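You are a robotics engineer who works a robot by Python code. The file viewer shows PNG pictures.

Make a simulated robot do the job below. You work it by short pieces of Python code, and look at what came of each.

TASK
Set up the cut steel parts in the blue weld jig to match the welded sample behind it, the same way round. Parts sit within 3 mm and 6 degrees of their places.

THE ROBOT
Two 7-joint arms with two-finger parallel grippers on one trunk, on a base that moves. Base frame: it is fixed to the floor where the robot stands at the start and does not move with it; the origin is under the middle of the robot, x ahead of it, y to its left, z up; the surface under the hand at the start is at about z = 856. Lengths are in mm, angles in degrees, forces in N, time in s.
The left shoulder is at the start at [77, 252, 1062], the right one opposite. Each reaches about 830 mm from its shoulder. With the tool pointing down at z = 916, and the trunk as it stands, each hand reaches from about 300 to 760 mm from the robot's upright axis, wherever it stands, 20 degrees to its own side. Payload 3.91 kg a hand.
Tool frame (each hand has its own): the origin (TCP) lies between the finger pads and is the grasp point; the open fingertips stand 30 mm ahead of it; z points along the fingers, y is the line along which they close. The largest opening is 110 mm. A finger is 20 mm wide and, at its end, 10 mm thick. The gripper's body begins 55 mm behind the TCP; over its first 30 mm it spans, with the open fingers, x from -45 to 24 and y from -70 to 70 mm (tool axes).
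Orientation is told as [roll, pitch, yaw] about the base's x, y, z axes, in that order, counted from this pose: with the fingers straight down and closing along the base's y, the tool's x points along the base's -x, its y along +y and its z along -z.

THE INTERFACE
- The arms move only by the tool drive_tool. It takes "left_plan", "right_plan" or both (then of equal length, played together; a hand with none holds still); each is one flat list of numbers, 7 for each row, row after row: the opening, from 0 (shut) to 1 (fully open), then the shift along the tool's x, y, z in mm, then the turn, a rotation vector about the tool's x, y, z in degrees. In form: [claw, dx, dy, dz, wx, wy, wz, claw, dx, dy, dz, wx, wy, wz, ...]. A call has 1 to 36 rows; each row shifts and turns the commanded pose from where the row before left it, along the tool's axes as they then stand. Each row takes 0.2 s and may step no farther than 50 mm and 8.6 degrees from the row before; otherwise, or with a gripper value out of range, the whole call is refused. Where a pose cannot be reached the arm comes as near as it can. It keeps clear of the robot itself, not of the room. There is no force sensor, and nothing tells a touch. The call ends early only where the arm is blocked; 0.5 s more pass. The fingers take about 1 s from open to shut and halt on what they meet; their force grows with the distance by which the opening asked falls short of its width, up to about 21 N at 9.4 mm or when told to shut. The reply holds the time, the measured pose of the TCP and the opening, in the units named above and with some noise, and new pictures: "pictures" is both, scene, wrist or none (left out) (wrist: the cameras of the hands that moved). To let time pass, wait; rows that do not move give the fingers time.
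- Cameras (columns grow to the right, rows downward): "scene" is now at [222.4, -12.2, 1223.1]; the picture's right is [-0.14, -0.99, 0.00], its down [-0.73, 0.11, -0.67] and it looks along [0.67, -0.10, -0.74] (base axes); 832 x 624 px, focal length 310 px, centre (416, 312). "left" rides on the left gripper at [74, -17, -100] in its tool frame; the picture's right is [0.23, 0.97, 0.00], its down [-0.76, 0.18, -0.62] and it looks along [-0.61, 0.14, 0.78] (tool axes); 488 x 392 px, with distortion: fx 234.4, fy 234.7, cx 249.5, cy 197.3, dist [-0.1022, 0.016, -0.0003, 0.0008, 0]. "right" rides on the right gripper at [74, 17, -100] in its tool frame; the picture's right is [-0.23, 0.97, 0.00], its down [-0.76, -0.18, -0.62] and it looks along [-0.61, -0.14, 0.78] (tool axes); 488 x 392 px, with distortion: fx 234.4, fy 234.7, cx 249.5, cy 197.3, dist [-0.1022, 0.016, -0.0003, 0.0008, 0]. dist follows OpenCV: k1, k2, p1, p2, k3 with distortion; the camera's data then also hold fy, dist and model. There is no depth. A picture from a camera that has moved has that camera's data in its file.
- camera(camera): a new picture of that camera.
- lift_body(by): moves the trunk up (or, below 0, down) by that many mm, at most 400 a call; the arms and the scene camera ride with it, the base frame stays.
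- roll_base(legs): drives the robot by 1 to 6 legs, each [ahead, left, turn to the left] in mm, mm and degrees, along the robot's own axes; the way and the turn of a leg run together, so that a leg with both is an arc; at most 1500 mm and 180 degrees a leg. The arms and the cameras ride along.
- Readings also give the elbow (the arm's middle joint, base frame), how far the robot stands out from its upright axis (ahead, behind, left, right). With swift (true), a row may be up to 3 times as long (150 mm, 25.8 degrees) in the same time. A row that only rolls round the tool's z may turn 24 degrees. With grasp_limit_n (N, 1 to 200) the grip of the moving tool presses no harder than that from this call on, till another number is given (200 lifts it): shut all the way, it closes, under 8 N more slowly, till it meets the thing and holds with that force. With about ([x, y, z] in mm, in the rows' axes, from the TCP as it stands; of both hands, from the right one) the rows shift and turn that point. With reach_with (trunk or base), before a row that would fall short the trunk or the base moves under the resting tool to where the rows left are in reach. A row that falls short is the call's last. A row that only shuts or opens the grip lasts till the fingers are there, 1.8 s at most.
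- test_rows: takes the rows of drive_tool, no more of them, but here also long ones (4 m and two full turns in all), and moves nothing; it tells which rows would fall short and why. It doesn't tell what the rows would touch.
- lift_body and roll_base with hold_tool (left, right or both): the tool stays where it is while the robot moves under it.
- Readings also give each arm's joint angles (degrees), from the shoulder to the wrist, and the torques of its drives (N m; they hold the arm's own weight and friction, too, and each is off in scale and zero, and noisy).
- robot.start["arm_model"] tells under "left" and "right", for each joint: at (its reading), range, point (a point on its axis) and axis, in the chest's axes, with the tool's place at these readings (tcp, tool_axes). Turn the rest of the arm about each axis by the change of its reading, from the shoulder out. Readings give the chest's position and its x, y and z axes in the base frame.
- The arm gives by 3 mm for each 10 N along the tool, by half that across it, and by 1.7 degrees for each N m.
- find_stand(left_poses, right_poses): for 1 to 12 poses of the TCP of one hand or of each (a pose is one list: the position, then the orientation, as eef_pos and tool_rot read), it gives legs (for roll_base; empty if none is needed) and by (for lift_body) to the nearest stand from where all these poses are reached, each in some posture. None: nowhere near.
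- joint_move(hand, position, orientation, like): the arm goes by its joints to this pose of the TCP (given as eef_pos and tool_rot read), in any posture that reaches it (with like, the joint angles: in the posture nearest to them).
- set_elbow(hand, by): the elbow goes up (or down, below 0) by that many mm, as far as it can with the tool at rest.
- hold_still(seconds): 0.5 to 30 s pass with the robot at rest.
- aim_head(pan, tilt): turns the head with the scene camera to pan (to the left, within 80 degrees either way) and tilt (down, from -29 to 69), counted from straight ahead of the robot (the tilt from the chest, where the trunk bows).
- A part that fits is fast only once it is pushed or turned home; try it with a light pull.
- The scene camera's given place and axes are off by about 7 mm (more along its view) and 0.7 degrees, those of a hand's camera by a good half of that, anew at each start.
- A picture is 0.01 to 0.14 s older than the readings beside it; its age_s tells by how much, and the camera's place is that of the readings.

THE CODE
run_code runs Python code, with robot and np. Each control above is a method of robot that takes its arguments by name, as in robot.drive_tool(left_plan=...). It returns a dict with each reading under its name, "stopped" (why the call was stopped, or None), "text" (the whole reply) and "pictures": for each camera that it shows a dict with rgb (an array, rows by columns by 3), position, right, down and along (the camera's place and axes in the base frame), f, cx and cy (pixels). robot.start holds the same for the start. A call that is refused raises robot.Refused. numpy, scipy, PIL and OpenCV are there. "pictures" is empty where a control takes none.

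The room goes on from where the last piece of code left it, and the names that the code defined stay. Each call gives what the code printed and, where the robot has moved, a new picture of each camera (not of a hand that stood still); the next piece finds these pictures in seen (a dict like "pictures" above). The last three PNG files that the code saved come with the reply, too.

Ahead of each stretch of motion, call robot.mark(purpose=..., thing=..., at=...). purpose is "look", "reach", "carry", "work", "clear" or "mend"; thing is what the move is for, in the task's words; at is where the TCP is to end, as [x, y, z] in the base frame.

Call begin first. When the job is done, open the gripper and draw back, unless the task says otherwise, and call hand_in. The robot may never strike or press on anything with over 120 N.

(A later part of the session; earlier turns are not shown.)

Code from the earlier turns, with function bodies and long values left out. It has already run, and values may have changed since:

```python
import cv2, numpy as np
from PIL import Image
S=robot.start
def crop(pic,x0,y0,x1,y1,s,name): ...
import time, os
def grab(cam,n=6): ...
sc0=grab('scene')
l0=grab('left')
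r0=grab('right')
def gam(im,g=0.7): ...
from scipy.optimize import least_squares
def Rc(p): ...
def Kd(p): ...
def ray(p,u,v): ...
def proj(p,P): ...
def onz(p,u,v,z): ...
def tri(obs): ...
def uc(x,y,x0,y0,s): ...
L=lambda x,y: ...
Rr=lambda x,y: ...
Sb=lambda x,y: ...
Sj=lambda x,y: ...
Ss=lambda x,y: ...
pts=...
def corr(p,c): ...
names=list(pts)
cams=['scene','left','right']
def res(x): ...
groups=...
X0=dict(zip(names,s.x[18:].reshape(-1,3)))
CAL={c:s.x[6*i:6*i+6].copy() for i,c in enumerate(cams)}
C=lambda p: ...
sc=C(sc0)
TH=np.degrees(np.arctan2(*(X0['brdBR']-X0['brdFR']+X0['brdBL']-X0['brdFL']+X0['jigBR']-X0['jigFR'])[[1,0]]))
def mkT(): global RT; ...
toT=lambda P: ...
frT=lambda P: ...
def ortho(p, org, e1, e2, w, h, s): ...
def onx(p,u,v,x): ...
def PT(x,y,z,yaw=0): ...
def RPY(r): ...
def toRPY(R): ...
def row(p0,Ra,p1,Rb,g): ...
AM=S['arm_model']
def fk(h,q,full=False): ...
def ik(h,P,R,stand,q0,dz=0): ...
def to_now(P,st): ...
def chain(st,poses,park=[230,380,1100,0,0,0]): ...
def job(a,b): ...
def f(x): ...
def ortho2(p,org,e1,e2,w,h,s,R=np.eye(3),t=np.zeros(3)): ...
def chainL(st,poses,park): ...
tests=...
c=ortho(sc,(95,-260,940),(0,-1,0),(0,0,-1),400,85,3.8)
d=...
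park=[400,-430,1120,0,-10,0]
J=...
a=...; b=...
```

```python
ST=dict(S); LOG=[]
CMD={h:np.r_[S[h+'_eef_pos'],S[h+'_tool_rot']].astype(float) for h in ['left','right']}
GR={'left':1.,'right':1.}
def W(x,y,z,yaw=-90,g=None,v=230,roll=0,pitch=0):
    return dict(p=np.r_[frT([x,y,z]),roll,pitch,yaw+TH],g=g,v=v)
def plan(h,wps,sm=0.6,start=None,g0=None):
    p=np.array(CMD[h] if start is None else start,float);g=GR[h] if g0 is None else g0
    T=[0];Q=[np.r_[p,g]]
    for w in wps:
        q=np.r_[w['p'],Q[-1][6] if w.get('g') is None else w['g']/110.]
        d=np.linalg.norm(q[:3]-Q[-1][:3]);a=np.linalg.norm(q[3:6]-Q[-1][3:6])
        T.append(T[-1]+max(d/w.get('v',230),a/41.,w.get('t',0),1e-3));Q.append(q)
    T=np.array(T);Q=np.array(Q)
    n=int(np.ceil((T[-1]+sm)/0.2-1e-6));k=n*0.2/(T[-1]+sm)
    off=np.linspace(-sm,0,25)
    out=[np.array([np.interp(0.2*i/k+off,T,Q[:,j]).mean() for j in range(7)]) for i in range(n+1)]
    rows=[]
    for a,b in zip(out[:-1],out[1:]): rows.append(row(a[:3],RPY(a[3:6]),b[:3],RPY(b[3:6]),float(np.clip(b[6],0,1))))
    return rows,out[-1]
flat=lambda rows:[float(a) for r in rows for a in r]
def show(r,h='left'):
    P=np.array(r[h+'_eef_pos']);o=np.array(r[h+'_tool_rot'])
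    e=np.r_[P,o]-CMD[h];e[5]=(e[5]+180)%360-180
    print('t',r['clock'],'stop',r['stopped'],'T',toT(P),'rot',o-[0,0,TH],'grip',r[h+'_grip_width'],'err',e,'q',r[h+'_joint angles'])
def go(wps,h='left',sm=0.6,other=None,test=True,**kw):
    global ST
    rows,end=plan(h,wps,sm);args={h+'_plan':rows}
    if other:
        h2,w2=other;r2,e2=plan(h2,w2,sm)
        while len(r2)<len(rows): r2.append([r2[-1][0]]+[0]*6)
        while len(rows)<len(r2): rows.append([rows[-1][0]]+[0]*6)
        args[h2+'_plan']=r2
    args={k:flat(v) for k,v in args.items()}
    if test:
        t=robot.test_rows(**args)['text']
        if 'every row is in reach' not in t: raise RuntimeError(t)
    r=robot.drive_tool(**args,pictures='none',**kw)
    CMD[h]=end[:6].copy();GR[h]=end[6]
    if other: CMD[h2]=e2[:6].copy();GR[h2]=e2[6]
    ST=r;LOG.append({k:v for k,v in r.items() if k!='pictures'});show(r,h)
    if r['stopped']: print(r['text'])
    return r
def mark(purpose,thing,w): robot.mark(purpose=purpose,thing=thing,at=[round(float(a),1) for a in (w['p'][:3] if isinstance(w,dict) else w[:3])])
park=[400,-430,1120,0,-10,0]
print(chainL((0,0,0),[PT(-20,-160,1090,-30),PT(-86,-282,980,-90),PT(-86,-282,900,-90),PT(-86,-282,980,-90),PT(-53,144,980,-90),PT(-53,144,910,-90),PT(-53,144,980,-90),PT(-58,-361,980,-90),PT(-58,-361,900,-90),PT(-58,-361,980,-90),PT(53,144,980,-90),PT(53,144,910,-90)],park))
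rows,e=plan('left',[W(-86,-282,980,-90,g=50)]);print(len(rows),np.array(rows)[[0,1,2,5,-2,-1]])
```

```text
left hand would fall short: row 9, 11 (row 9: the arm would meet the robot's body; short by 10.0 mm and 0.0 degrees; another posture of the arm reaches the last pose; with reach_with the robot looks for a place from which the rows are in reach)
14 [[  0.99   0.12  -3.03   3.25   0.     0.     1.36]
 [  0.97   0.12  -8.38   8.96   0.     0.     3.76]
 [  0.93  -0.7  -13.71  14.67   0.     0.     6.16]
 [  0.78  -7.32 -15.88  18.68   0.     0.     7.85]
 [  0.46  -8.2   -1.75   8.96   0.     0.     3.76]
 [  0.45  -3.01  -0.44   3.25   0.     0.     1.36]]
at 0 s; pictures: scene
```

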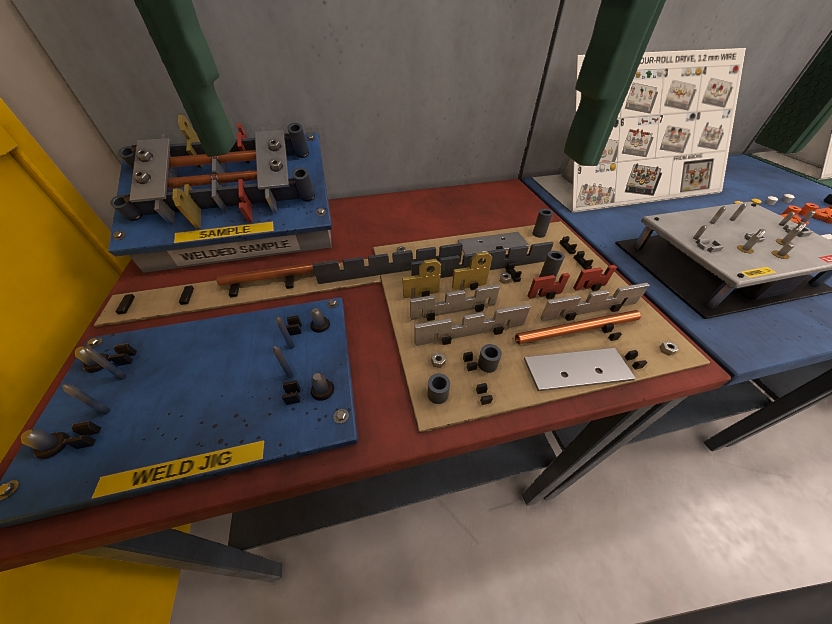

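```python
w=W(-86.4,-282.5,955,-90,g=46)
mark('reach','short sleeve',w)
r=go([w],other=('right',[dict(p=np.array(park,float),v=200)]))
show(r,'right')
IM={'l0':l0,'r0':r0,'sc0':sc0}
l0['tcp']=np.r_[S['left_eef_pos'],S['left_tool_rot']];r0['tcp']=np.r_[S['right_eef_pos'],S['right_tool_rot']]
l0['grip']=110.
def snap(name,cam='left',n=5):
    p=grab(cam,n);p['name']=name
    if cam!='scene':
        p['tcp']=np.r_[ST[cam+'_eef_pos'],ST[cam+'_tool_rot']];p['cmd']=CMD[cam].copy();p['grip']=ST[cam+'_grip_width'];p['q']=ST[cam+'_joint angles']
    IM[name]=p;return p
l1=snap('l1');sc1=snap('sc1','scene')
for p in [l0,l1,r0]:
    R=RPY(p['tcp'][3:]);print(R.T@(p['position']-p['tcp'][:3]),(R.T@Rc(p)).T.ravel().round(4).tolist())
print(sc1['position'],sc1['along'],r['chest position'],r['robot x, y, heading'])
crop(gam(l1['rgb'],.85),0,0,488,300,3,'a.png')
```

```text
t 3.5 stop None T [ -88.09 -282.41  953.7 ] rot [  0.4    0.   -90.31] grip 46.4 err [-1.69 -0.05 -1.3   0.4   0.   -0.31] q [130.8, 1.7, -84.9, 96.3, 98.9, -94.3, 9.9]
t 3.5 stop None T [-126.81 -635.2  1118.7 ] rot [  0.1  -10.1   -4.91] grip 109.9 err [-0.6 -0.3 -1.3  0.1 -0.1 -0.1] q [160.7, 77.4, -88.3, 109.9, -72.8, 115.2, -143.4]
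[ 74.73 -16.47 -99.  ] [0.2276, 0.9737, 0.0016, -0.7605, 0.1788, -0.6242, -0.6081, 0.1409, 0.7812]
[  73.32  -18.31 -100.23] [0.2281, 0.9736, 0.0018, -0.7623, 0.1797, -0.6218, -0.6057, 0.1405, 0.7832]
[  73.2    17.52 -101.53] [-0.2278, 0.9737, -0.0016, -0.7614, -0.1791, -0.6231, -0.607, -0.1407, 0.7822]
[ 222.1  -12.2 1224.1] [ 0.67 -0.1  -0.74] [59.9, -0.9, 1074.5] [2.1, -2.0, -0.1]
at 4 s; pictures: scene, right, left, a.png
```

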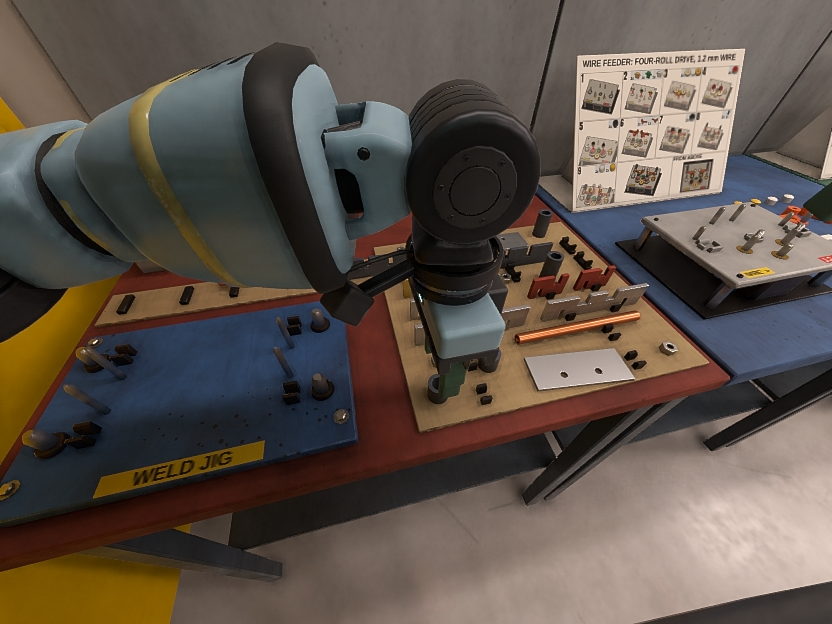

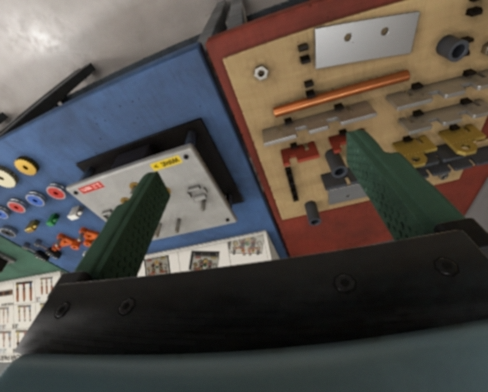

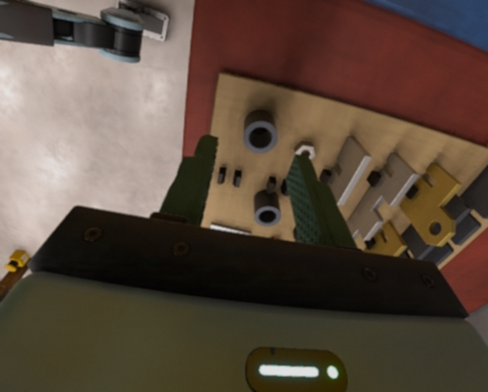

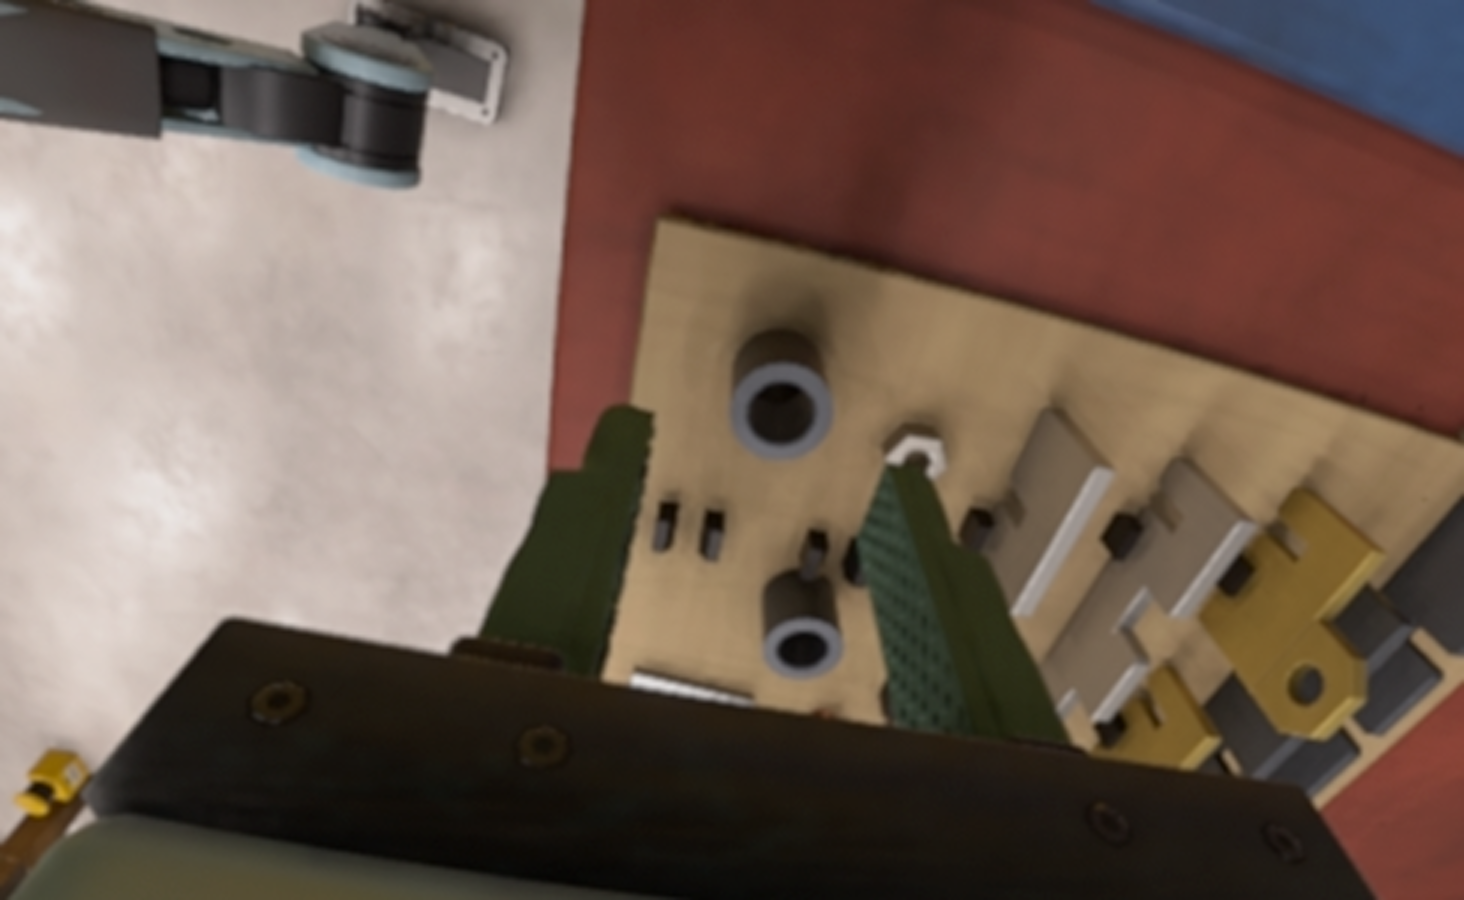

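```python
src=r'''
import numpy as np, cv2
from scipy.spatial.transform import Rotation as Rot
from scipy.ndimage import map_coordinates, gaussian_filter1d
class G:
    "curves (points, tangents, tags) and convex solids of one object, in its own frame"
    def __init__(s,cam=None,solid=False): s.P=[];s.T=[];s.tag=[];s.sol=[];s.cam=cam;s.solid=solid
    def line(s,a,b,n,tag='l'):
        a=np.array(a,float);b=np.array(b,float);t=((np.arange(n)+1.)/(n+1))[:,None]
        s.P.append(a+t*(b-a));s.T.append(np.tile((b-a)/max(np.linalg.norm(b-a),1e-9),(n,1)));s.tag+=[tag]*n
    def circle(s,c,r,n=24,tag='c',e1=(1,0,0),e2=(0,1,0)):
        a=(np.arange(n)*2*np.pi/n)[:,None];e1=np.array(e1,float);e2=np.array(e2,float)
        s.P.append(np.array(c,float)+r*(np.cos(a)*e1+np.sin(a)*e2));s.T.append(-np.sin(a)*e1+np.cos(a)*e2);s.tag+=[tag]*n
    def sil(s,a,b,r,n,tag='s',r2=None):
        a=np.array(a,float);b=np.array(b,float);d=(b-a)/np.linalg.norm(b-a);v=s.cam-a;v=v-d*(v@d);D=np.linalg.norm(v);v=v/D;w=np.cross(d,v)
        c=min(r/D,.99);r2=r if r2 is None else r2
        for sg in(1,-1):
            o=c*v+sg*np.sqrt(1-c*c)*w;s.line(a+r*o,b+r2*o,n,tag)
    def prism_solid(s,pts,e1,e2,e3,o,h0,h1):
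        if not s.solid: return
        pts=np.array(pts,float);c=pts.mean(0);N=[];D=[];e1,e2,e3,o=[np.array(a,float) for a in(e1,e2,e3,o)]
        for p,q in zip(pts,np.roll(pts,-1,0)):
            n=np.array([q[1]-p[1],p[0]-q[0]]);n/=np.linalg.norm(n)
            if n@(p-c)<0:n=-n
            n3=n[0]*e1+n[1]*e2;N.append(n3);D.append(n@p+n3@o)
        N+=[e3,-e3];D+=[h1+e3@o,-h0-e3@o];s.sol.append((np.array(N),np.array(D)))
    def box_solid(s,x0,x1,y0,y1,z0,z1): s.prism_solid([(x0,y0),(x1,y0),(x1,y1),(x0,y1)],(1,0,0),(0,1,0),(0,0,1),(0,0,0),z0,z1)
    def cyl_solid(s,c,r,h0,h1,ax='z'):
        if not s.solid: return
        a=np.arange(20)*np.pi/10;E=[(1,0,0),(0,1,0),(0,0,1)] if ax=='z' else [(1,0,0),(0,0,1),(0,1,0)]
        s.prism_solid(np.c_[r*np.cos(a),r*np.sin(a)],*E,c,h0,h1)
    def prism_z(s,pts,z0,z1,n,tag='p',bottom=True,vert=2,solid=True):
        for i,(p,q) in enumerate(zip(pts,pts[1:]+pts[:1])):
            k=n[i%len(n)] if isinstance(n,(list,tuple)) else n
            s.line((*p,z1),(*q,z1),k,tag+'t')
            if bottom:s.line((*p,z0),(*q,z0),k,tag+'b')
            if vert:s.line((*p,z0),(*p,z1),vert,tag+'v')
        if solid:s.prism_solid(pts,(1,0,0),(0,1,0),(0,0,1),(0,0,0),z0,z1)
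    def plate(s,pts,ns,t):
        "outline in (y,z), thickness t along x"
        for p,q,k in zip(pts,pts[1:]+pts[:1],ns):
            tag='bot' if max(p[1],q[1])<.1 else 'e'
            for x in(-t/2,t/2): s.line((x,*p),(x,*q),k,tag)
            s.line((-t/2,*p),(t/2,*p),2,'x' if p[1]>.1 else 'bot')
def visible(P,cam,sols,eps=0.35):
    vis=np.ones(len(P),bool);d=cam-P;Ln=np.linalg.norm(d,axis=1);d=d/Ln[:,None]
    for N,D in sols:
        num=(D-eps)[None]-P@N.T;den=d@N.T
        with np.errstate(divide='ignore',invalid='ignore'): t=num/den
        t1=np.where(den>1e-9,t,np.inf).min(1);t0=np.where(den<-1e-9,t,-np.inf).max(1)
        par=((np.abs(den)<=1e-9)&(num<0)).any(1)
        vis&=~((np.minimum(t1,Ln)>np.maximum(t0,0))&~par)
    return vis
def search(img,uv,nrm,w,minc=4.):
    ts=np.arange(-w-1.5,w+1.51,.25);tn=np.c_[-nrm[:,1],nrm[:,0]];prof=0
    for o in(-.8,0,.8):
        Q=uv[:,None]+ts[None,:,None]*nrm[:,None]+o*tn[:,None]
        prof=prof+cv2.remap(img,Q[...,0].astype(np.float32),Q[...,1].astype(np.float32),cv2.INTER_CUBIC,borderMode=cv2.BORDER_REPLICATE)/3
    g=np.sqrt((gaussian_filter1d(prof,2.,axis=1,order=1,mode='nearest')**2).mean(-1))*4
    pk=np.zeros_like(g,bool);pk[:,1:-1]=(g[:,1:-1]>=g[:,:-2])&(g[:,1:-1]>g[:,2:]);pk&=(np.abs(ts)<=w)[None]
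    sc=np.where(pk,g*np.exp(-.5*(ts/(w*.7))**2),0);i=sc.argmax(1);r=np.arange(len(uv));i=np.clip(i,1,len(ts)-2)
    a,b,c=g[r,i-1],g[r,i],g[r,i+1];off=ts[i]+.25*np.clip(.5*(a-c)/np.minimum(a-2*b+c,-1e-9),-1,1)
    return off,(sc.max(1)>0)&(b>minc),b
'''
open('geo.py','w').write(src);exec(src)
PR={};SG={}   # parameters and prior sigmas
PM={}
def par(k,v,s=5.): PR[k]=float(v);PM[k]=float(v);SG[k]=s
for c in cams:
    for i in range(6): par(f'{c}{i}',0,([4,4,6,.5,.5,.5] if c=='scene' else [2.5,2.5,3,.35,.35,.35])[i]);PR[f'{c}{i}']=CAL[c][i]
for k,v,s_ in [('zb',864,4),('zj',872,4),('th',6,.3),('H',40,1),('rL',128,2),('rp',42,1),('rn',4.8,1),('rd',20,1),('xL',85,2),('xS',70,2),('xs',54,1),('xsw',4.5,1),('xsd',20.5,1),('xt',24,1),('xtw',9,1),('xtd',16,1),
 ('li',16,1.5),('lo',45,1.5),('ye',9,1.5),('yH',70,2),('yc',10,1.5),('yhz',54,2),('yhr',6.5,1),('r1',19,2),('r2',34,2),('rH',42,2),('rnd',18,2),
 ('sR',13.5,1),('sr',9,1),('sH1',28,3),('sH2',50,3),('nR',10.5,1),('nr',4.7,1),('nH',10,2),('pL',66,1.5),('pa',16,1),('pb',34,1),('pt',4,1),('phr',5,1),('ph',24,.7),('tR',7,1),('tL',100,4),
 ('jx0',-122,3),('jx1',110,3),('jy',178,3),('lx0',-120,3),('lx1',-100,3),('ly',79.5,2),('px',54,1),('py',144,1.5),('pr',8,1),('pH',32,2),('pr2',4.5,1.5),('pH1',22,3),('cR',13.5,1.5),('cH',4,1.5),('qy',104,1.5),('qr',3.7,1),('qH',62,2),('bx',94,2),('by',162,2),('bR',9,1),('fy0',104,3),('fy1',120,3),('fg',4.5,1.5),('fw',5,1.5),('fH',12,3),
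 ('bw',206,3),('bd',188,3)]: par(k,v,s_)
def m_rail(g,p):
    L,H,n,d=p['rL'],p['H'],p['rn'],p['rd'];pts=[(-L,0),(-L,H)];ns=[6,6];prev=-L
    for i in range(-2,3):
        c=i*p['rp'];pts+=[(c-n,H),(c-n,H-d),(c+n,H-d),(c+n,H)];ns+=[3,2,3,6];g.box_solid(-p['th']/2,p['th']/2,prev,c-n,0,H);prev=c+n
    pts+=[(L,H),(L,0)];ns+=[6,30];g.plate(pts,ns,p['th']);t=p['th']/2;g.box_solid(-t,t,prev,L,0,H);g.box_solid(-t,t,-L,L,0,H-d)
def m_cross(key):
  def f(g,p):
    L,H,s,w,d,c,cw,cd=p[key],p['H'],p['xs'],p['xsw'],p['xsd'],p['xt'],p['xtw'],p['xtd'];t=p['th']/2
    pts=[(-L,0),(-L,H),(-c-cw,H),(-c-cw,H-cd),(-c+cw,H-cd),(-c+cw,H),(c-cw,H),(c-cw,H-cd),(c+cw,H-cd),(c+cw,H),(L,H),(L,0),(s+w,0),(s+w,d),(s-w,d),(s-w,0),(-s+w,0),(-s+w,d),(-s-w,d),(-s-w,0)]
    g.plate(pts,[7,9,3,3,3,6,3,3,3,9,7,4,4,2,4,12,4,2,4,4],p['th'])
    for b in[(-L,-s-w,0,H),(s+w,L,0,H),(-s+w,s-w,0,H-cd),(-L,-c-cw,d,H),(c+cw,L,d,H),(-c+cw,c-cw,0,H),(-s+w,-c-cw,0,H),(c+cw,s-w,0,H)]: g.box_solid(-t,t,*b)
  return f
def m_yel(g,p):   # origin at the slot, the ear towards -y
    a,b,H,w,d,e,H2,c=p['li'],-p['lo'],p['H'],p['xsw'],p['xsd'],-p['ye'],p['yH'],p['yc'];t=p['th']/2
    pts=[(a,0),(a,H),(e,H),(e,H2-c),(e-c,H2),(b+c,H2),(b,H2-c),(b,0),(-w,0),(-w,d),(w,d),(w,0)]
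    g.plate(pts,[7,5,4,3,4,3,10,6,4,2,4,3],p['th'])
    for x in(-t,t): g.circle((x,(e+b)/2,p['yhz']),p['yhr'],12,'h',(0,1,0),(0,0,1))
    for q in[(w,a,0,H),(b,a,d,H),(b,-w,0,H)]: g.box_solid(-t,t,*q)
    g.prism_solid([(e,0),(e,H2-c),(e-c,H2),(b+c,H2),(b,H2-c),(b,0)],(0,1,0),(0,0,1),(1,0,0),(0,0,0),-t,t)
def m_red(g,p):
    a,b,H,w,d,r1,r2,nd=p['li'],-p['lo'],p['rH'],p['xsw'],p['xsd'],-p['r1'],-p['r2'],p['rnd'];t=p['th']/2
    pts=[(a,0),(a,H),(r1,H),(r1,H-nd),(r2,H-nd),(r2,H),(b,H),(b,0),(-w,0),(-w,d),(w,d),(w,0)]
    g.plate(pts,[7,7,4,3,4,3,7,6,4,2,4,3],p['th'])
    for q in[(w,a,0,H),(r1,a,d,H),(b,-w,0,H-nd),(b,r2,0,H),(r1,-w,0,H)]: g.box_solid(-t,t,*q)
def m_slv(key):
  def f(g,p):
    H=p[key];g.circle((0,0,H),p['sR'],28,'ot');g.circle((0,0,H),p['sr'],22,'it');g.circle((0,0,0),p['sR'],24,'bot');g.sil((0,0,0),(0,0,H),p['sR'],6);g.cyl_solid((0,0,0),p['sR'],0,H)
  return f
def m_nut(g,p):
    a=np.arange(6)*np.pi/3;g.prism_z([(p['nR']*np.cos(x),p['nR']*np.sin(x)) for x in a],0,p['nH'],3,'n',vert=2);g.circle((0,0,p['nH']),p['nr'],16,'it')
def m_cover(g,p):   # origin between the holes, the wide side towards +x
    L,a,b=p['pL'],-p['pa'],p['pb'];g.prism_z([(a,-L),(b,-L),(b,L),(a,L)],0,p['pt'],[9,20],'c',vert=0)
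    for s_ in(1,-1): g.circle((0,s_*p['ph'],p['pt']),p['phr'],14,'h')
def m_tube(g,p):
    R,L=p['tR'],p['tL'];g.sil((0,-L,R),(0,L,R),R,30)
    for s_ in(1,-1): g.circle((0,s_*L,R),R,16,'end',(1,0,0),(0,0,1))
    g.cyl_solid((0,0,R),R,-L,L,'y')
def m_jig(g,p):
    g.prism_z([(p['jx0'],-p['jy']),(p['jx1'],-p['jy']),(p['jx1'],p['jy']),(p['jx0'],p['jy'])],-14,0,[24,30],'j',bottom=False,vert=0)
    g.prism_z([(p['lx0'],-p['ly']),(p['lx1'],-p['ly']),(p['lx1'],p['ly']),(p['lx0'],p['ly'])],0,0,[5,20],'lab',bottom=False,vert=0,solid=False)
    for a in(1,-1):
      for b in(1,-1):
        c=np.array([a*p['px'],b*p['py'],0]);z=np.array([0,0,1.])
        g.circle(c,p['cR'],20,'colb');g.circle(c+z*p['cH'],p['cR'],20,'colt');g.cyl_solid(c,p['cR'],0,p['cH'])
        g.sil(c+z*p['cH'],c+z*p['pH1'],p['pr'],4,'pin');g.circle(c+z*p['pH'],p['pr2'],12,'pint');g.cyl_solid(c,p['pr'],0,p['pH1']+4)
        c=np.array([a*p['ph'],b*p['qy'],0]);g.sil(c,c+z*(p['qH']-7),p['qr'],10,'thin');g.circle(c,p['qr'],10,'thinb');g.cyl_solid(c,p['qr'],0,p['qH'])
        g.circle((a*p['bx'],b*p['by'],1.5),p['bR'],18,'bolt')
        for s_ in(1,-1):
            x0=a*p['px']+s_*p['fg'];x1=x0+s_*p['fw'];g.prism_z([(x0,b*p['fy0']),(x1,b*p['fy0']),(x1,b*p['fy1']),(x0,b*p['fy1'])],0,p['fH'],[1,3],'f',vert=1)
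def m_board(g,p):
    g.prism_z([(-p['bd'],-p['bw']),(p['bd'],-p['bw']),(p['bd'],p['bw']),(-p['bd'],p['bw'])],-6,0,30,'b',bottom=False,vert=0)
OB={}
def obj(n,m,x,y,yaw,z='zb',sx=5,syaw=3,key=None):
    key=key or n;OB[n]=dict(m=m,key=key,z=z,kind='table')
    par(key+'.x',x,sx);par(key+'.y',y,sx);par(key+'.a',yaw,syaw)
obj('jig',m_jig,0,0,0,'zj');obj('board',m_board,62,-454.5,0)
obj('railA',m_rail,164.5,-269,0);obj('railB',m_rail,131.5,-426,0)
obj('xA',m_cross('xL'),-1,-357.5,0);obj('xB',m_cross('xL'),0,-557,0);obj('xS',m_cross('xS'),48,-347,0)
obj('y1',m_yel,98,-293,0);obj('y2',m_yel,98.5,-377.5,0);obj('r1',m_red,48.5,-493,0);obj('r2',m_red,49,-577,0)
obj('s1',m_slv('sH1'),-86.4,-282.5,0);obj('s2',m_slv('sH1'),-58.7,-361,0);obj('s3',m_slv('sH2'),84.9,-531.5,0);obj('s4',m_slv('sH2'),215.4,-587,0)
obj('n1',m_nut,-40.3,-296.4,0,syaw=20);obj('n2',m_nut,-95.5,-617.7,0,syaw=20);obj('n3',m_nut,96.2,-457.6,0,syaw=20);obj('n4',m_nut,213.7,-297.6,0,syaw=20)
obj('p1',m_cover,-102.8,-475,-6.3);obj('p2',m_cover,212.5,-480,180);obj('t1',m_tube,-32,-520,0);obj('t2',m_tube,196.5,-82,0)
print(len(PR))
```

```text
156
at 4 s; pictures: none, as the robot has not moved
```

```python
MNT_p=np.array([74,-17.3,-100.]);_a=np.array([-0.607,0.142,-0.782]);_a/=np.linalg.norm(_a);_r=np.array([0.228,0.9737,0]);_r-=_a*(_r@_a);_r/=np.linalg.norm(_r)
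MNT_R=np.array([_r,np.cross(_a,_r),_a]).T
def tcpT(im):   # tool pose in the table frame from the (noise-free) camera pose
    R=Rc(im)@MNT_R.T;return toT(im['position']-R@MNT_p),RT.T@R
def camT(im,p):
    c=im['cam'];R=RT.T@Rc(im);t=toT(im['position'])
    t=t+R@np.array([p[c+'0'],p[c+'1'],p[c+'2']]);R=R@Rot.from_rotvec(np.radians([p[c+'3'],p[c+'4'],p[c+'5']])).as_matrix()
    k=im.get('stand')
    if k:
        Rz=Rot.from_rotvec(np.radians([p[k+'.rx'],p[k+'.ry'],p[k+'.a']])).as_matrix();c0=np.array([0,-200,870.]);t=Rz@(t-c0)+c0+[p[k+'.x'],p[k+'.y'],p[k+'.z']];R=Rz@R
    return t,R
def toolT(im,p):
    t,R=tcpT(im);k=im.get('stand')
    if k:
        Rz=Rot.from_rotvec(np.radians([p[k+'.rx'],p[k+'.ry'],p[k+'.a']])).as_matrix();c0=np.array([0,-200,870.]);t=Rz@(t-c0)+c0+[p[k+'.x'],p[k+'.y'],p[k+'.z']];R=Rz@R
    return t,R
def pj(im,t,R,P):
    K,d=Kd(im);q=(P-t)@R;z=np.maximum(q[:,2],1);x=q[:,0]/z;y=q[:,1]/z;r2=np.minimum(x*x+y*y,4);k=1+d[0]*r2+d[1]*r2*r2
    return np.c_[K[0,0]*(x*k+2*d[2]*x*y+d[3]*(r2+2*x*x))+K[0,2],K[1,1]*(y*k+d[2]*(r2+2*y*y)+2*d[3]*x*y)+K[1,2]]+[PR.get('pp',0)]*2
def rz(a): a=np.radians(a);c,s_=np.cos(a),np.sin(a);return np.array([[c,-s_,0],[s_,c,0],[0,0,1.]])
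def opose(o,p,im=None):
    k=o['key']
    if o['kind']=='table':
        z=o['z'];z=p[z] if isinstance(z,str) else z(p)
        R=rz(p[k+'.a'])
        if k+'.rx' in p: R=R@Rot.from_euler('xy',[p[k+'.rx'],p[k+'.ry']],degrees=True).as_matrix();z=z+p[k+'.z']
        return np.array([p[k+'.x'],p[k+'.y'],z]),R
    t,R=toolT(im,p);Rl=o['R0']@Rot.from_rotvec(np.radians([p[k+'.rx'],p[k+'.ry'],p[k+'.a']])).as_matrix()
    return t+R@np.array([p[k+'.x'],p[k+'.y'],p[k+'.z']]),R@Rl
def geom(o,p,im,ct,solid=False):
    t,R=opose(o,p,im);g=G(R.T@(ct-t),solid);o['m'](g,p)
    P=np.vstack(g.P)@R.T+t
    if not solid: return P
    return P,np.vstack(g.T)@R.T,np.array(g.tag),[(N@R.T,D+N@R.T@t) for N,D in g.sol]
def mask_of(im):
    if 'mask' in im: return im['mask']
    a=cv2.GaussianBlur(im['rgb'],(3,3),0).astype(float);m=((a[...,1]>a[...,0]*1.13+2)&(a[...,1]>a[...,2]*1.05)).astype(np.uint8)
    m=cv2.morphologyEx(m,cv2.MORPH_OPEN,np.ones((3,3),np.uint8))
    if im['cam']=='left': cv2.fillPoly(m,[np.array([(0,290),(28,262),(76,205),(440,260),(488,330),(488,392),(0,392)])],1)
    if im['cam']=='right': cv2.fillPoly(m,[np.array([(0,380),(20,345),(58,278),(465,228),(488,250),(488,392),(0,392)])],1)
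    for q in im.get('hide',[]): cv2.fillPoly(m,[np.array(q)],1)
    m=cv2.dilate(m,np.ones((5,5),np.uint8));m[:3]=1;m[-3:]=1;m[:,:3]=1;m[:,-3:]=1
    im['mask']=m;return m
SKIP={'bot':.5}
def samples(im,only=None,p=None):
    p=p or PR;ct,cR=camT(im,p);gs={n:geom(o,p,im,ct,True) for n,o in im['obs'].items()};sols=[s_ for g in gs.values() for s_ in g[3]];m=mask_of(im);out={}
    for n,(P,T,tag,_) in gs.items():
        if only is not None and n not in only: continue
        uv=pj(im,ct,cR,P);tn=pj(im,ct,cR,P+.1*T)-uv;ln=np.linalg.norm(tn,axis=1);tn/=np.maximum(ln,1e-9)[:,None]
        q=(P-ct)@cR;ok=(q[:,2]>20)&(np.hypot(q[:,0],q[:,1])<1.9*q[:,2])&(uv[:,0]>0)&(uv[:,1]>0)&(uv[:,0]<m.shape[1]-1)&(uv[:,1]<m.shape[0]-1)
        i=np.where(ok)[0];i=i[m[uv[i,1].round().astype(int),uv[i,0].round().astype(int)]==0]
        if len(i): i=i[visible(P[i],ct,sols)]
        if len(i): out[n]=(i,uv[i],np.c_[tn[i,1],-tn[i,0]],tag[i])
    return out
class Rec(dict):
    def __init__(s,d): super().__init__(d);s.used=set()
    def __getitem__(s,k): s.used.add(k);return super().__getitem__(k)
def fit(ims,free,only=None,ws=(3,2,1.5),verbose=True,skip=(),extra=None):
    free=[k for k in PR if (k in free)];ix={k:i for i,k in enumerate(free)}
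    for w in ws:
        blocks=[]
        for im in ims:
            img=im['rgb'].astype(np.float32)
            for n,(i,uv,nr,tag) in samples(im,only).items():
                off,ok,st=search(img,uv,nr,w);ok&=~np.isin(tag,skip)
                if ok.sum()<3: continue
                wt=np.clip(st[ok]/15,.3,1)*np.where(np.isin(tag[ok],['bot','nb','cb','fb','colb','thinb']),.5,1)*im.get('w',1)
                blocks.append((im,n,i[ok],(uv+off[:,None]*nr)[ok],nr[ok],wt))
        def rb(b,p):
            im,n,i,tg,nr,wt=b;ct,cR=camT(im,p);return ((pj(im,ct,cR,geom(im['obs'][n],p,im,ct)[i])-tg)*nr).sum(1)
        Js=[];rs=[];Ws=[]
        for b in blocks:
            rec=Rec(PR);r=rb(b,rec);J=np.zeros((len(r),len(free)))
            for k in rec.used:
                if k in ix:
                    q=dict(PR);q[k]+=.02;J[:,ix[k]]=(rb(b,q)-r)/.02
            Js.append(J);rs.append(r);Ws.append(b[5])
        J=np.vstack(Js);r=np.concatenate(rs);Wt=np.concatenate(Ws)
        sg=np.array([SG[k] for k in free]);d0=np.array([PR[k]-PM[k] for k in free]);dx=np.zeros(len(free))
        for it in range(8):
            e=r+J@dx;ww=Wt/(1+(e/(.3*w))**2)/.7**2
            A=(J*ww[:,None]).T@J+np.diag(1/sg**2);dx=-np.linalg.solve(A,J.T@(ww*r)+d0/sg**2)
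        for k in free: PR[k]+=dx[ix[k]]
    e=r+J@dx;sd=np.sqrt(np.diag(np.linalg.inv(A)));global SD,RES;SD=dict(zip(free,sd));RES={}
    o=0
    for b,x in zip(blocks,rs): RES[(b[0]['name'],b[1])]=(len(x),round(float(np.median(np.abs(e[o:o+len(x)]))),2));o+=len(x)
    if verbose: print('n',len(e),'median',np.median(np.abs(e)).round(2))
def pp(keys): print('  '.join(f"{k}={PR[k]:.2f}({SD.get(k,0):.2f})" for k in keys))
def K_(*ns): return [k for k in PR if '.' in k and k.split('.')[0] in ns]
def over(im,box,s,name=None,only=None,g=.8):
    x0,y0,x1,y1=box;c=cv2.resize(gam(im['rgb'],g)[y0:y1,x0:x1],None,fx=s,fy=s,interpolation=cv2.INTER_CUBIC)
    for n,(i,uv,nr,tag) in samples(im,only).items():
        for q,m in zip(uv,nr):
            q=(q-[x0,y0]+.5)*s-.5;t=np.array([-m[1],m[0]])*2.
            cv2.line(c,tuple(((q-t)*16).astype(int).tolist()),tuple(((q+t)*16).astype(int).tolist()),(0,255,0),1,cv2.LINE_AA,4)
    if name: Image.fromarray(c).save(name)
    return c
for n,im in IM.items(): im['name']=n;im['obs']={k:dict(v) for k,v in OB.items()}
sc1['hide']=[[(0,120),(250,30),(540,70),(545,240),(505,300),(505,360),(460,405),(420,400),(410,310),(350,335),(310,295),(100,275),(0,345)]]
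over(sc0,(0,200,730,540),2,'a.png');over(l1,(200,50,488,280),5,'b.png')
```

```text
at 4 s; pictures: a.png, b.png
```

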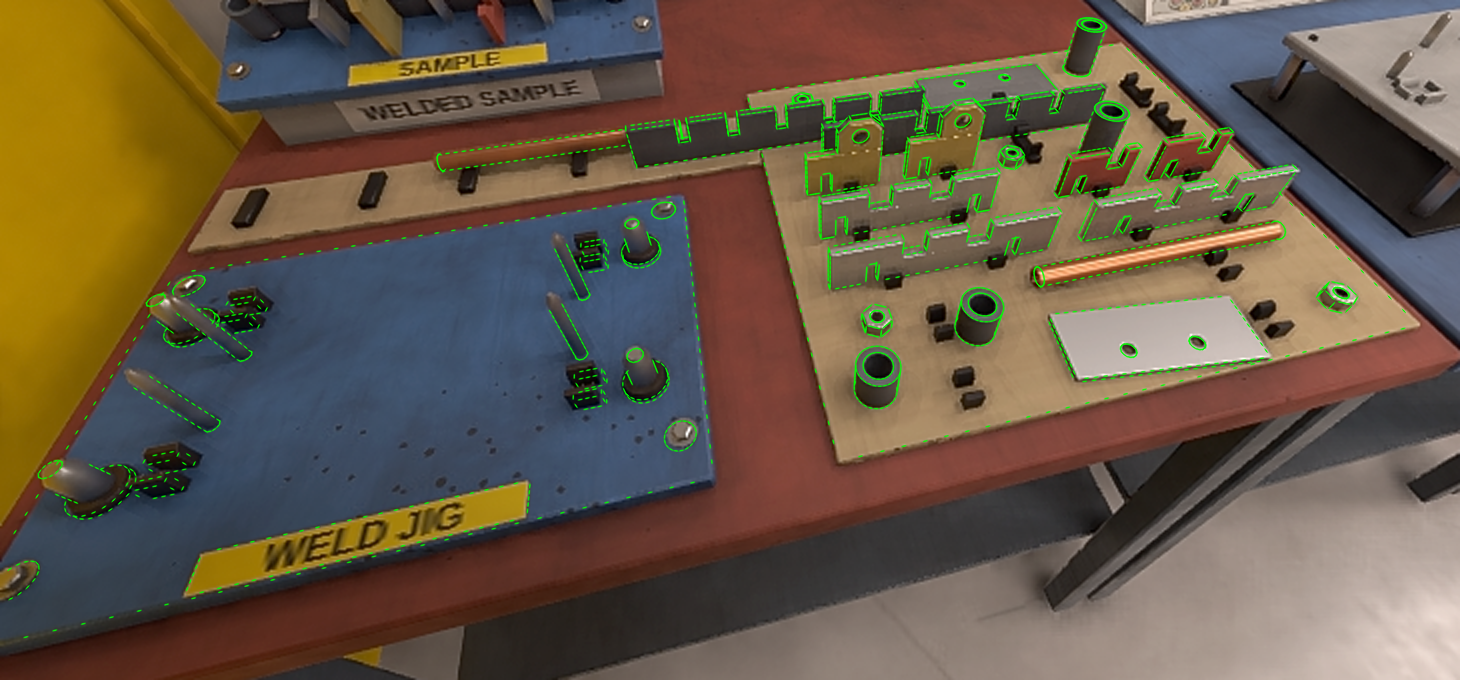

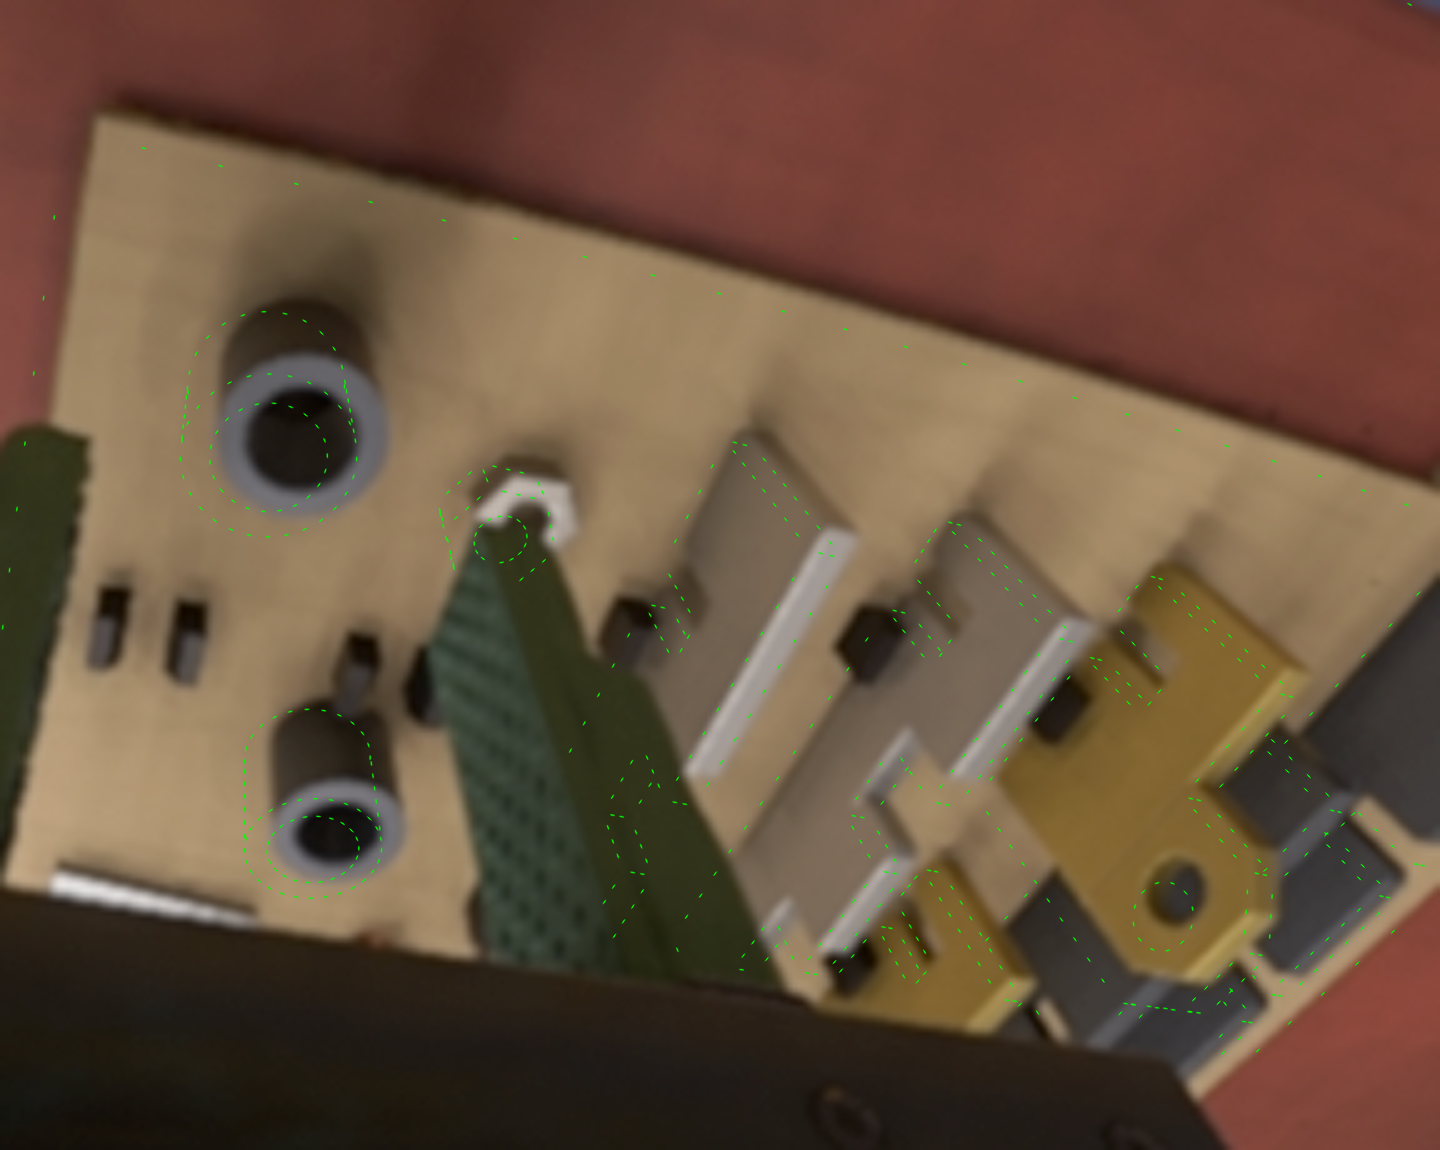

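```python
r1=snap('r1','right');r1['obs']={k:dict(v) for k,v in OB.items()}
L1=lambda x,y:(l1,)+uc(x,y,200,50,5)
pts['brdFL'].append(L1(97,114));pts['slv1'].append(L1(303,435));pts['slv2'].append(L1(337,832));pts['nut1'].append(L1(527,517))
def res(x):
    Cc={c:x[6*i:6*i+6] for i,c in enumerate(cams)}
    X=dict(zip(names,x[18:].reshape(-1,3)))
    P={p['name']:corr(p,Cc[p['cam']]) for p in [sc0,l0,r0,l1]}
    r=[]
    for k in names:
        for p,u,v in pts[k]: r+=list((proj(P[p['name']],X[k])-[u,v])/0.4)
    for g in groups:
        z=np.array([X[k][2] for k in g]); r+=list((z-z.mean())/0.5)
    r+=list(Cc['scene']/[4,4,6,.5,.5,.5])+list(Cc['left']/[2.2,2.2,3,.3,.3,.3])+list(Cc['right']/[2.2,2.2,3,.3,.3,.3])
    return np.array(r)
x1=np.r_[np.concatenate([CAL[c] for c in cams]),np.array([X0[k] for k in names]).ravel()]
s=least_squares(res,x1,loss='soft_l1');print(s.cost,s.x[:18].reshape(3,6))
X1=dict(zip(names,s.x[18:].reshape(-1,3)))
for k in ['jigFR','boltFL','pinFR','brdFL','brdBR','slv1','slv2','nut1','plFL']: print(k,toT(X1[k]),X1[k]-X0[k],[np.round(proj(corr(p,s.x[:18].reshape(3,6)[cams.index(p['cam'])]),X1[k])-[u,v],1).tolist() for p,u,v in pts[k]])
```

```text
33.999355153661085 [[ 5.42 -0.24  8.23  0.94  0.5   0.02]
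 [-0.49  4.41 -1.36 -0.04 -0.1  -0.08]
 [-0.41 -0.29  5.96  0.39 -0.22 -0.3 ]]
jigFR [-117.99 -178.65  865.7 ] [ 4.72 -0.23 -6.14] [[0.2, -1.3], [0.0, -0.6]]
boltFL [-89.43 163.47 871.17] [ 4.72  4.33 -6.05] [[-0.2, -0.1], [-0.1, -0.0]]
pinFR [ -47.69 -143.75  899.06] [ 5.54  0.26 -5.67] [[-0.1, -0.0], [-0.1, -0.0]]
brdFL [-121.66 -250.23  858.18] [ 4.86 -1.62 -6.32] [[-0.6, -0.2], [-0.4, -0.1], [-0.2, -0.3], [0.0, -0.2]]
brdBR [ 261.73 -667.46  858.21] [10.53 -6.02 -6.37] [[-0.1, -0.3], [-0.1, -0.2]]
slv1 [ -81.1  -284.23  885.9 ] [ 5.48 -1.31 -5.69] [[-0.6, 0.3], [0.7, 0.5], [-0.2, 0.7], [-0.2, 0.1]]
slv2 [ -53.37 -363.96  886.19] [ 5.58 -2.38 -5.51] [[-0.2, 0.4], [0.2, 0.1], [0.3, 0.4], [0.0, -0.2]]
nut1 [ -34.53 -298.3   868.05] [ 5.88 -1.4  -6.61] [[0.3, -0.2], [0.1, -0.2], [-0.1, 0.0], [0.1, 0.5]]
plFL [-106.56 -410.69  862.13] [ 5.1  -2.86 -6.11] [[-0.1, 0.0], [-0.2, 0.2], [-0.2, 0.2]]
at 4 s; pictures: none, as the robot has not moved
```

```python
for i,c in enumerate(cams):
    for j in range(6): PR[f'{c}{j}']=s.x[6*i+j]
A=np.array([np.r_[toT(X0[k])[:2],1] for k in names]);B=np.array([toT(X1[k])[:2] for k in names]);M=np.linalg.lstsq(A,B,rcond=None)[0]
for n in OB:
    q=np.array([PR[n+'.x'],PR[n+'.y'],1])@M;PR[n+'.x'],PR[n+'.y']=q;PM[n+'.x'],PM[n+'.y']=q
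PR['zb']=PM['zb']=858.2;PR['zj']=PM['zj']=865.8
for k in ['jx0','jx1','jy','lx0','lx1','ly','px','py','qy','bx','by','bw','bd','fy0','fy1']: PR[k]*=1.012;PM[k]=PR[k]
def finger_polys(im):
    h=im['grip']/2;out=[];ct,cR=camT(im,PR);t,R=toolT(im,PR)
    for sg in(1,-1):
        for (x,y0,y1,z0,z1) in[(11,-.5,11.5,0,31),(13,-.5,19,-20,10),(15,-.5,24,-60,-5)]:
            P=np.array([[a*x,sg*(h+b),c] for a in(1,-1) for b in(y0,y1) for c in np.linspace(z0,z1,5)])
            out.append(cv2.convexHull(pj(im,ct,cR,P@R.T+t).astype(np.float32)).reshape(-1,2).round().astype(np.int32))
    return out
_mask0=mask_of
def mask_of(im):
    if 'mask' not in im and im['cam']=='left': im['hide']=im.get('hide0',[])+finger_polys(im)
    return _mask0(im)
for im in IM.values(): im.pop('mask',None)
DIMS=[k for k in PR if '.' not in k and k[:-1] not in cams]
CAMP=[k for k in PR if k[:-1] in cams]
t=time.time()
fit([sc0,l0,r0,l1,r1],set(CAMP+K_(*OB)+['zb','zj','jx0','jx1','jy','lx0','lx1','ly','bw','bd','bx','by']),ws=(3,2.5))
fit([sc0,l0,r0,l1,r1],set(PR),ws=(2,1.5,1.5))
print(time.time()-t)
pp(CAMP);pp(DIMS);pp(K_(*OB))
c=over(l1,(150,50,488,280),4)
for q in finger_polys(l1): cv2.polylines(c,[((q-[150,50]+.5)*4).astype(np.int32)],True,(255,0,255))
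Image.fromarray(c).save('b.png')
```

```text
n 9466 median 0.38
n 9064 median 0.21
25.174784183502197
scene0=7.44(0.35)  scene1=1.58(0.88)  scene2=10.12(1.01)  scene3=1.00(0.04)  scene4=0.34(0.05)  scene5=0.33(0.05)  left0=-2.50(0.22)  left1=3.51(0.91)  left2=0.76(1.01)  left3=0.13(0.06)  left4=-0.00(0.04)  left5=0.20(0.05)  right0=-0.59(0.41)  right1=-3.80(0.77)  right2=8.80(1.15)  right3=0.41(0.05)  right4=-0.18(0.05)  right5=-0.11(0.05)
zb=858.33(1.36)  zj=868.15(1.40)  th=6.33(0.08)  H=38.94(0.13)  rL=129.39(0.17)  rp=42.41(0.07)  rn=3.94(0.09)  rd=20.37(0.24)  xL=84.77(0.14)  xS=69.80(0.16)  xs=54.78(0.15)  xsw=3.63(0.11)  xsd=20.32(0.28)  xt=24.12(0.10)  xtw=8.95(0.10)  xtd=17.01(0.21)  li=15.90(0.18)  lo=44.78(0.19)  ye=10.74(0.21)  yH=66.61(0.23)  yc=7.79(0.22)  yhz=53.24(0.27)  yhr=6.32(0.15)  r1=20.54(0.35)  r2=33.41(0.31)  rH=39.29(0.26)  rnd=16.55(0.44)  sR=13.35(0.05)  sr=8.19(0.07)  sH1=27.18(0.20)  sH2=49.17(0.24)  nR=9.81(0.09)  nr=3.87(0.10)  nH=9.38(0.23)  pL=65.84(0.13)  pa=16.69(0.18)  pb=32.72(0.19)  pt=3.60(0.22)  phr=4.17(0.10)  ph=23.96(0.10)  tR=6.15(0.08)  tL=100.45(0.25)  jx0=-122.93(0.21)  jx1=108.85(0.28)  jy=179.34(0.22)  lx0=-122.77(0.20)  lx1=-102.06(0.19)  ly=79.90(0.24)  px=54.81(0.10)  py=144.23(0.17)  pr=7.81(0.14)  pH=32.26(0.25)  pr2=4.38(0.12)  pH1=22.00(3.00)  cR=14.22(0.09)  cH=1.17(0.28)  qy=104.39(0.16)  qr=3.89(0.09)  qH=62.00(2.00)  bx=94.44(0.19)  by=164.19(0.23)  bR=8.83(0.12)  fy0=101.53(0.28)  fy1=117.42(0.26)  fg=4.16(0.24)  fw=5.68(0.33)  fH=13.50(0.47)  bw=206.75(0.14)  bd=189.27(0.20)
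jig.x=6.15(0.31)  jig.y=-0.60(0.29)  jig.a=-0.07(0.07)  board.x=65.32(0.44)  board.y=-456.94(0.34)  board.a=-0.17(0.07)  railA.x=170.06(0.32)  railA.y=-271.40(0.42)  railA.a=-0.11(0.14)  railB.x=136.27(0.42)  railB.y=-430.76(0.40)  railB.a=-0.08(0.11)  xA.x=1.03(0.29)  xA.y=-359.26(0.31)  xA.a=-0.08(0.10)  xB.x=0.62(0.50)  xB.y=-558.99(0.36)  xB.a=-0.14(0.12)  xS.x=50.87(0.30)  xS.y=-349.24(0.34)  xS.a=-0.11(0.13)  y1.x=100.99(0.31)  y1.y=-294.60(0.39)  y1.a=-0.41(0.40)  y2.x=100.81(0.37)  y2.y=-379.48(0.39)  y2.a=-0.09(0.42)  r1.x=51.11(0.47)  r1.y=-494.27(0.41)  r1.a=0.19(0.36)  r2.x=50.72(0.56)  r2.y=-579.02(0.39)  r2.a=0.23(0.41)  s1.x=-82.52(0.21)  s1.y=-284.39(0.27)  s1.a=-0.01(3.00)  s2.x=-55.09(0.28)  s2.y=-363.26(0.30)  s2.a=-0.00(3.00)  s3.x=88.55(0.52)  s3.y=-534.88(0.40)  s3.a=0.00(3.00)  s4.x=220.14(0.66)  s4.y=-591.64(0.51)  s4.a=0.00(3.00)  n1.x=-36.60(0.26)  n1.y=-298.35(0.30)  n1.a=4.98(2.13)  n2.x=-92.91(0.55)  n2.y=-619.38(0.37)  n2.a=-16.89(2.93)  n3.x=100.64(0.50)  n3.y=-460.13(0.46)  n3.a=1.53(3.97)  n4.x=221.28(0.52)  n4.y=-299.94(0.51)  n4.a=-11.17(4.16)  p1.x=-98.69(0.40)  p1.y=-477.30(0.32)  p1.a=-6.60(0.14)  p2.x=216.95(0.58)  p2.y=-484.79(0.51)  p2.a=179.30(0.38)  t1.x=-26.39(0.45)  t1.y=-520.14(0.41)  t1.a=0.24(0.12)  t2.x=203.06(0.47)  t2.y=-77.48(0.74)  t2.a=-2.43(0.30)
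at 4 s; pictures: b.png
```

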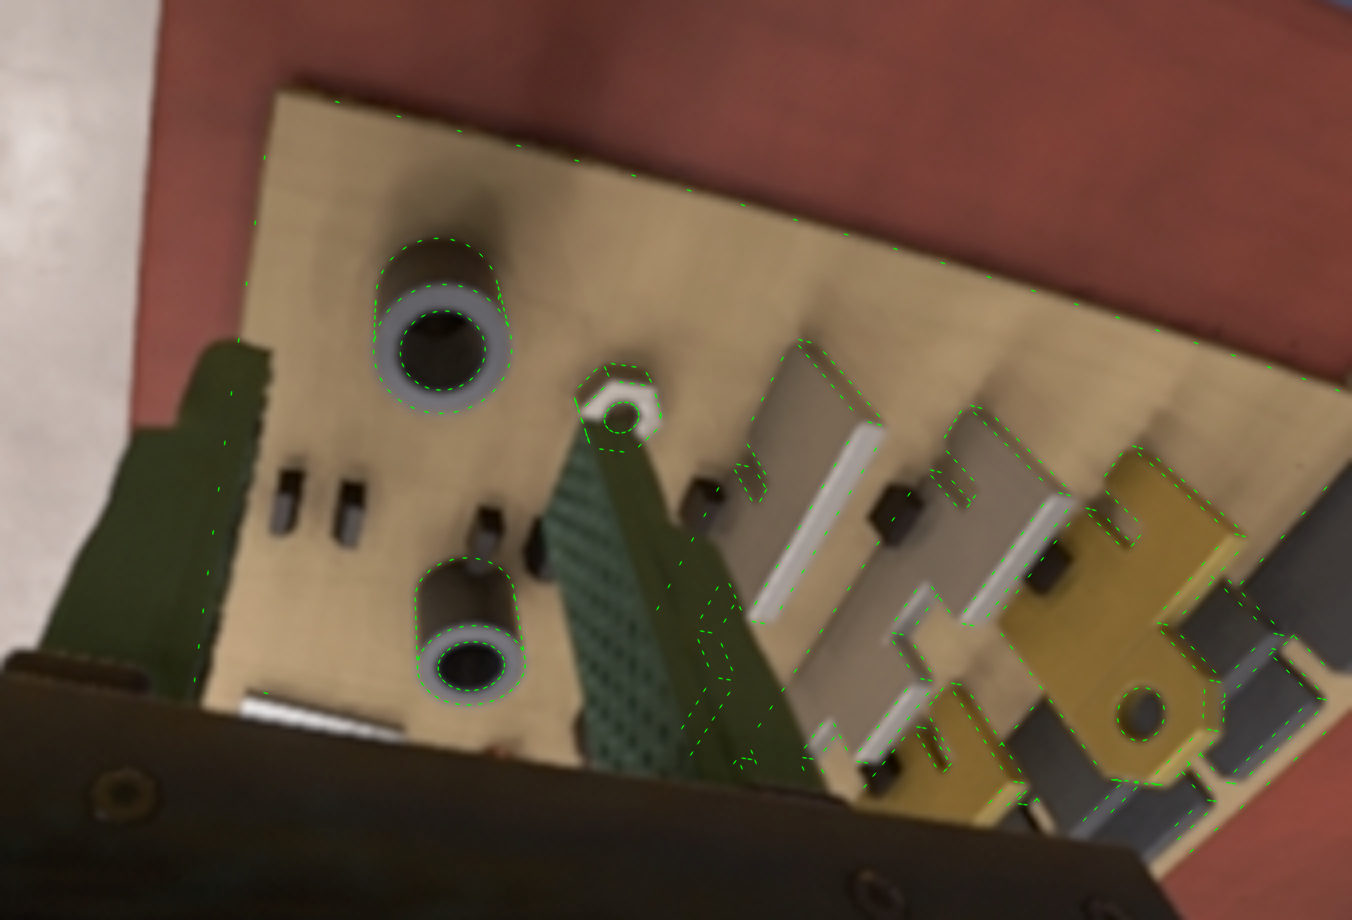

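```python
_a=np.array([-0.607,0.142,0.782]);_a/=np.linalg.norm(_a);_r=np.array([0.228,0.9737,0]);_r-=_a*(_r@_a);_r/=np.linalg.norm(_r)
MNT_R=np.array([_r,np.cross(_a,_r),_a]).T
for im in [l0,l1]:
    im.pop('mask',None);t,R=tcpT(im);print(t,toRPY(R),toT(im['tcp'][:3]))
def fingerview(im,sg,s=10,w=36):
    ct,cR=camT(im,PR);t,R=toolT(im,PR);h=im['grip']/2
    f=lambda P:pj(im,ct,cR,np.array(P,float)@R.T+t)
    c0=f([[0,sg*(h+4),20]])[0].round().astype(int);x0,y0=c0-w
    c=cv2.resize(gam(im['rgb'],.6)[y0:y0+2*w,x0:x0+2*w],None,fx=s,fy=s,interpolation=cv2.INTER_CUBIC)
    for P in [[[10,sg*h,-10],[10,sg*h,30],[-10,sg*h,30],[-10,sg*h,-10]],[[10,sg*h,30],[10,sg*(h+10),30],[10,sg*(h+10),10]]]:
        cv2.polylines(c,[(((f(P)-[x0,y0]+.5)*s-.5)*16).astype(np.int32)],False,(255,0,255),1,cv2.LINE_AA,4)
    print(im['name'],sg,x0,y0)
    return c
Image.fromarray(np.vstack([np.hstack([fingerview(im,sg) for sg in(-1,1)]) for im in(l0,l1)])).save('a.png')
```

```text
[ -63.68  -92.7  1182.09] [-0.07 -0.08 -4.73] [ -63.16  -93.43 1183.  ]
[ -89.3  -282.93  953.77] [  0.28   0.09 -90.3 ] [ -88.09 -282.41  953.7 ]
l0 -1 118 111
l0 1 306 149
l1 -1 172 121
l1 1 260 139
at 4 s; pictures: a.png
```

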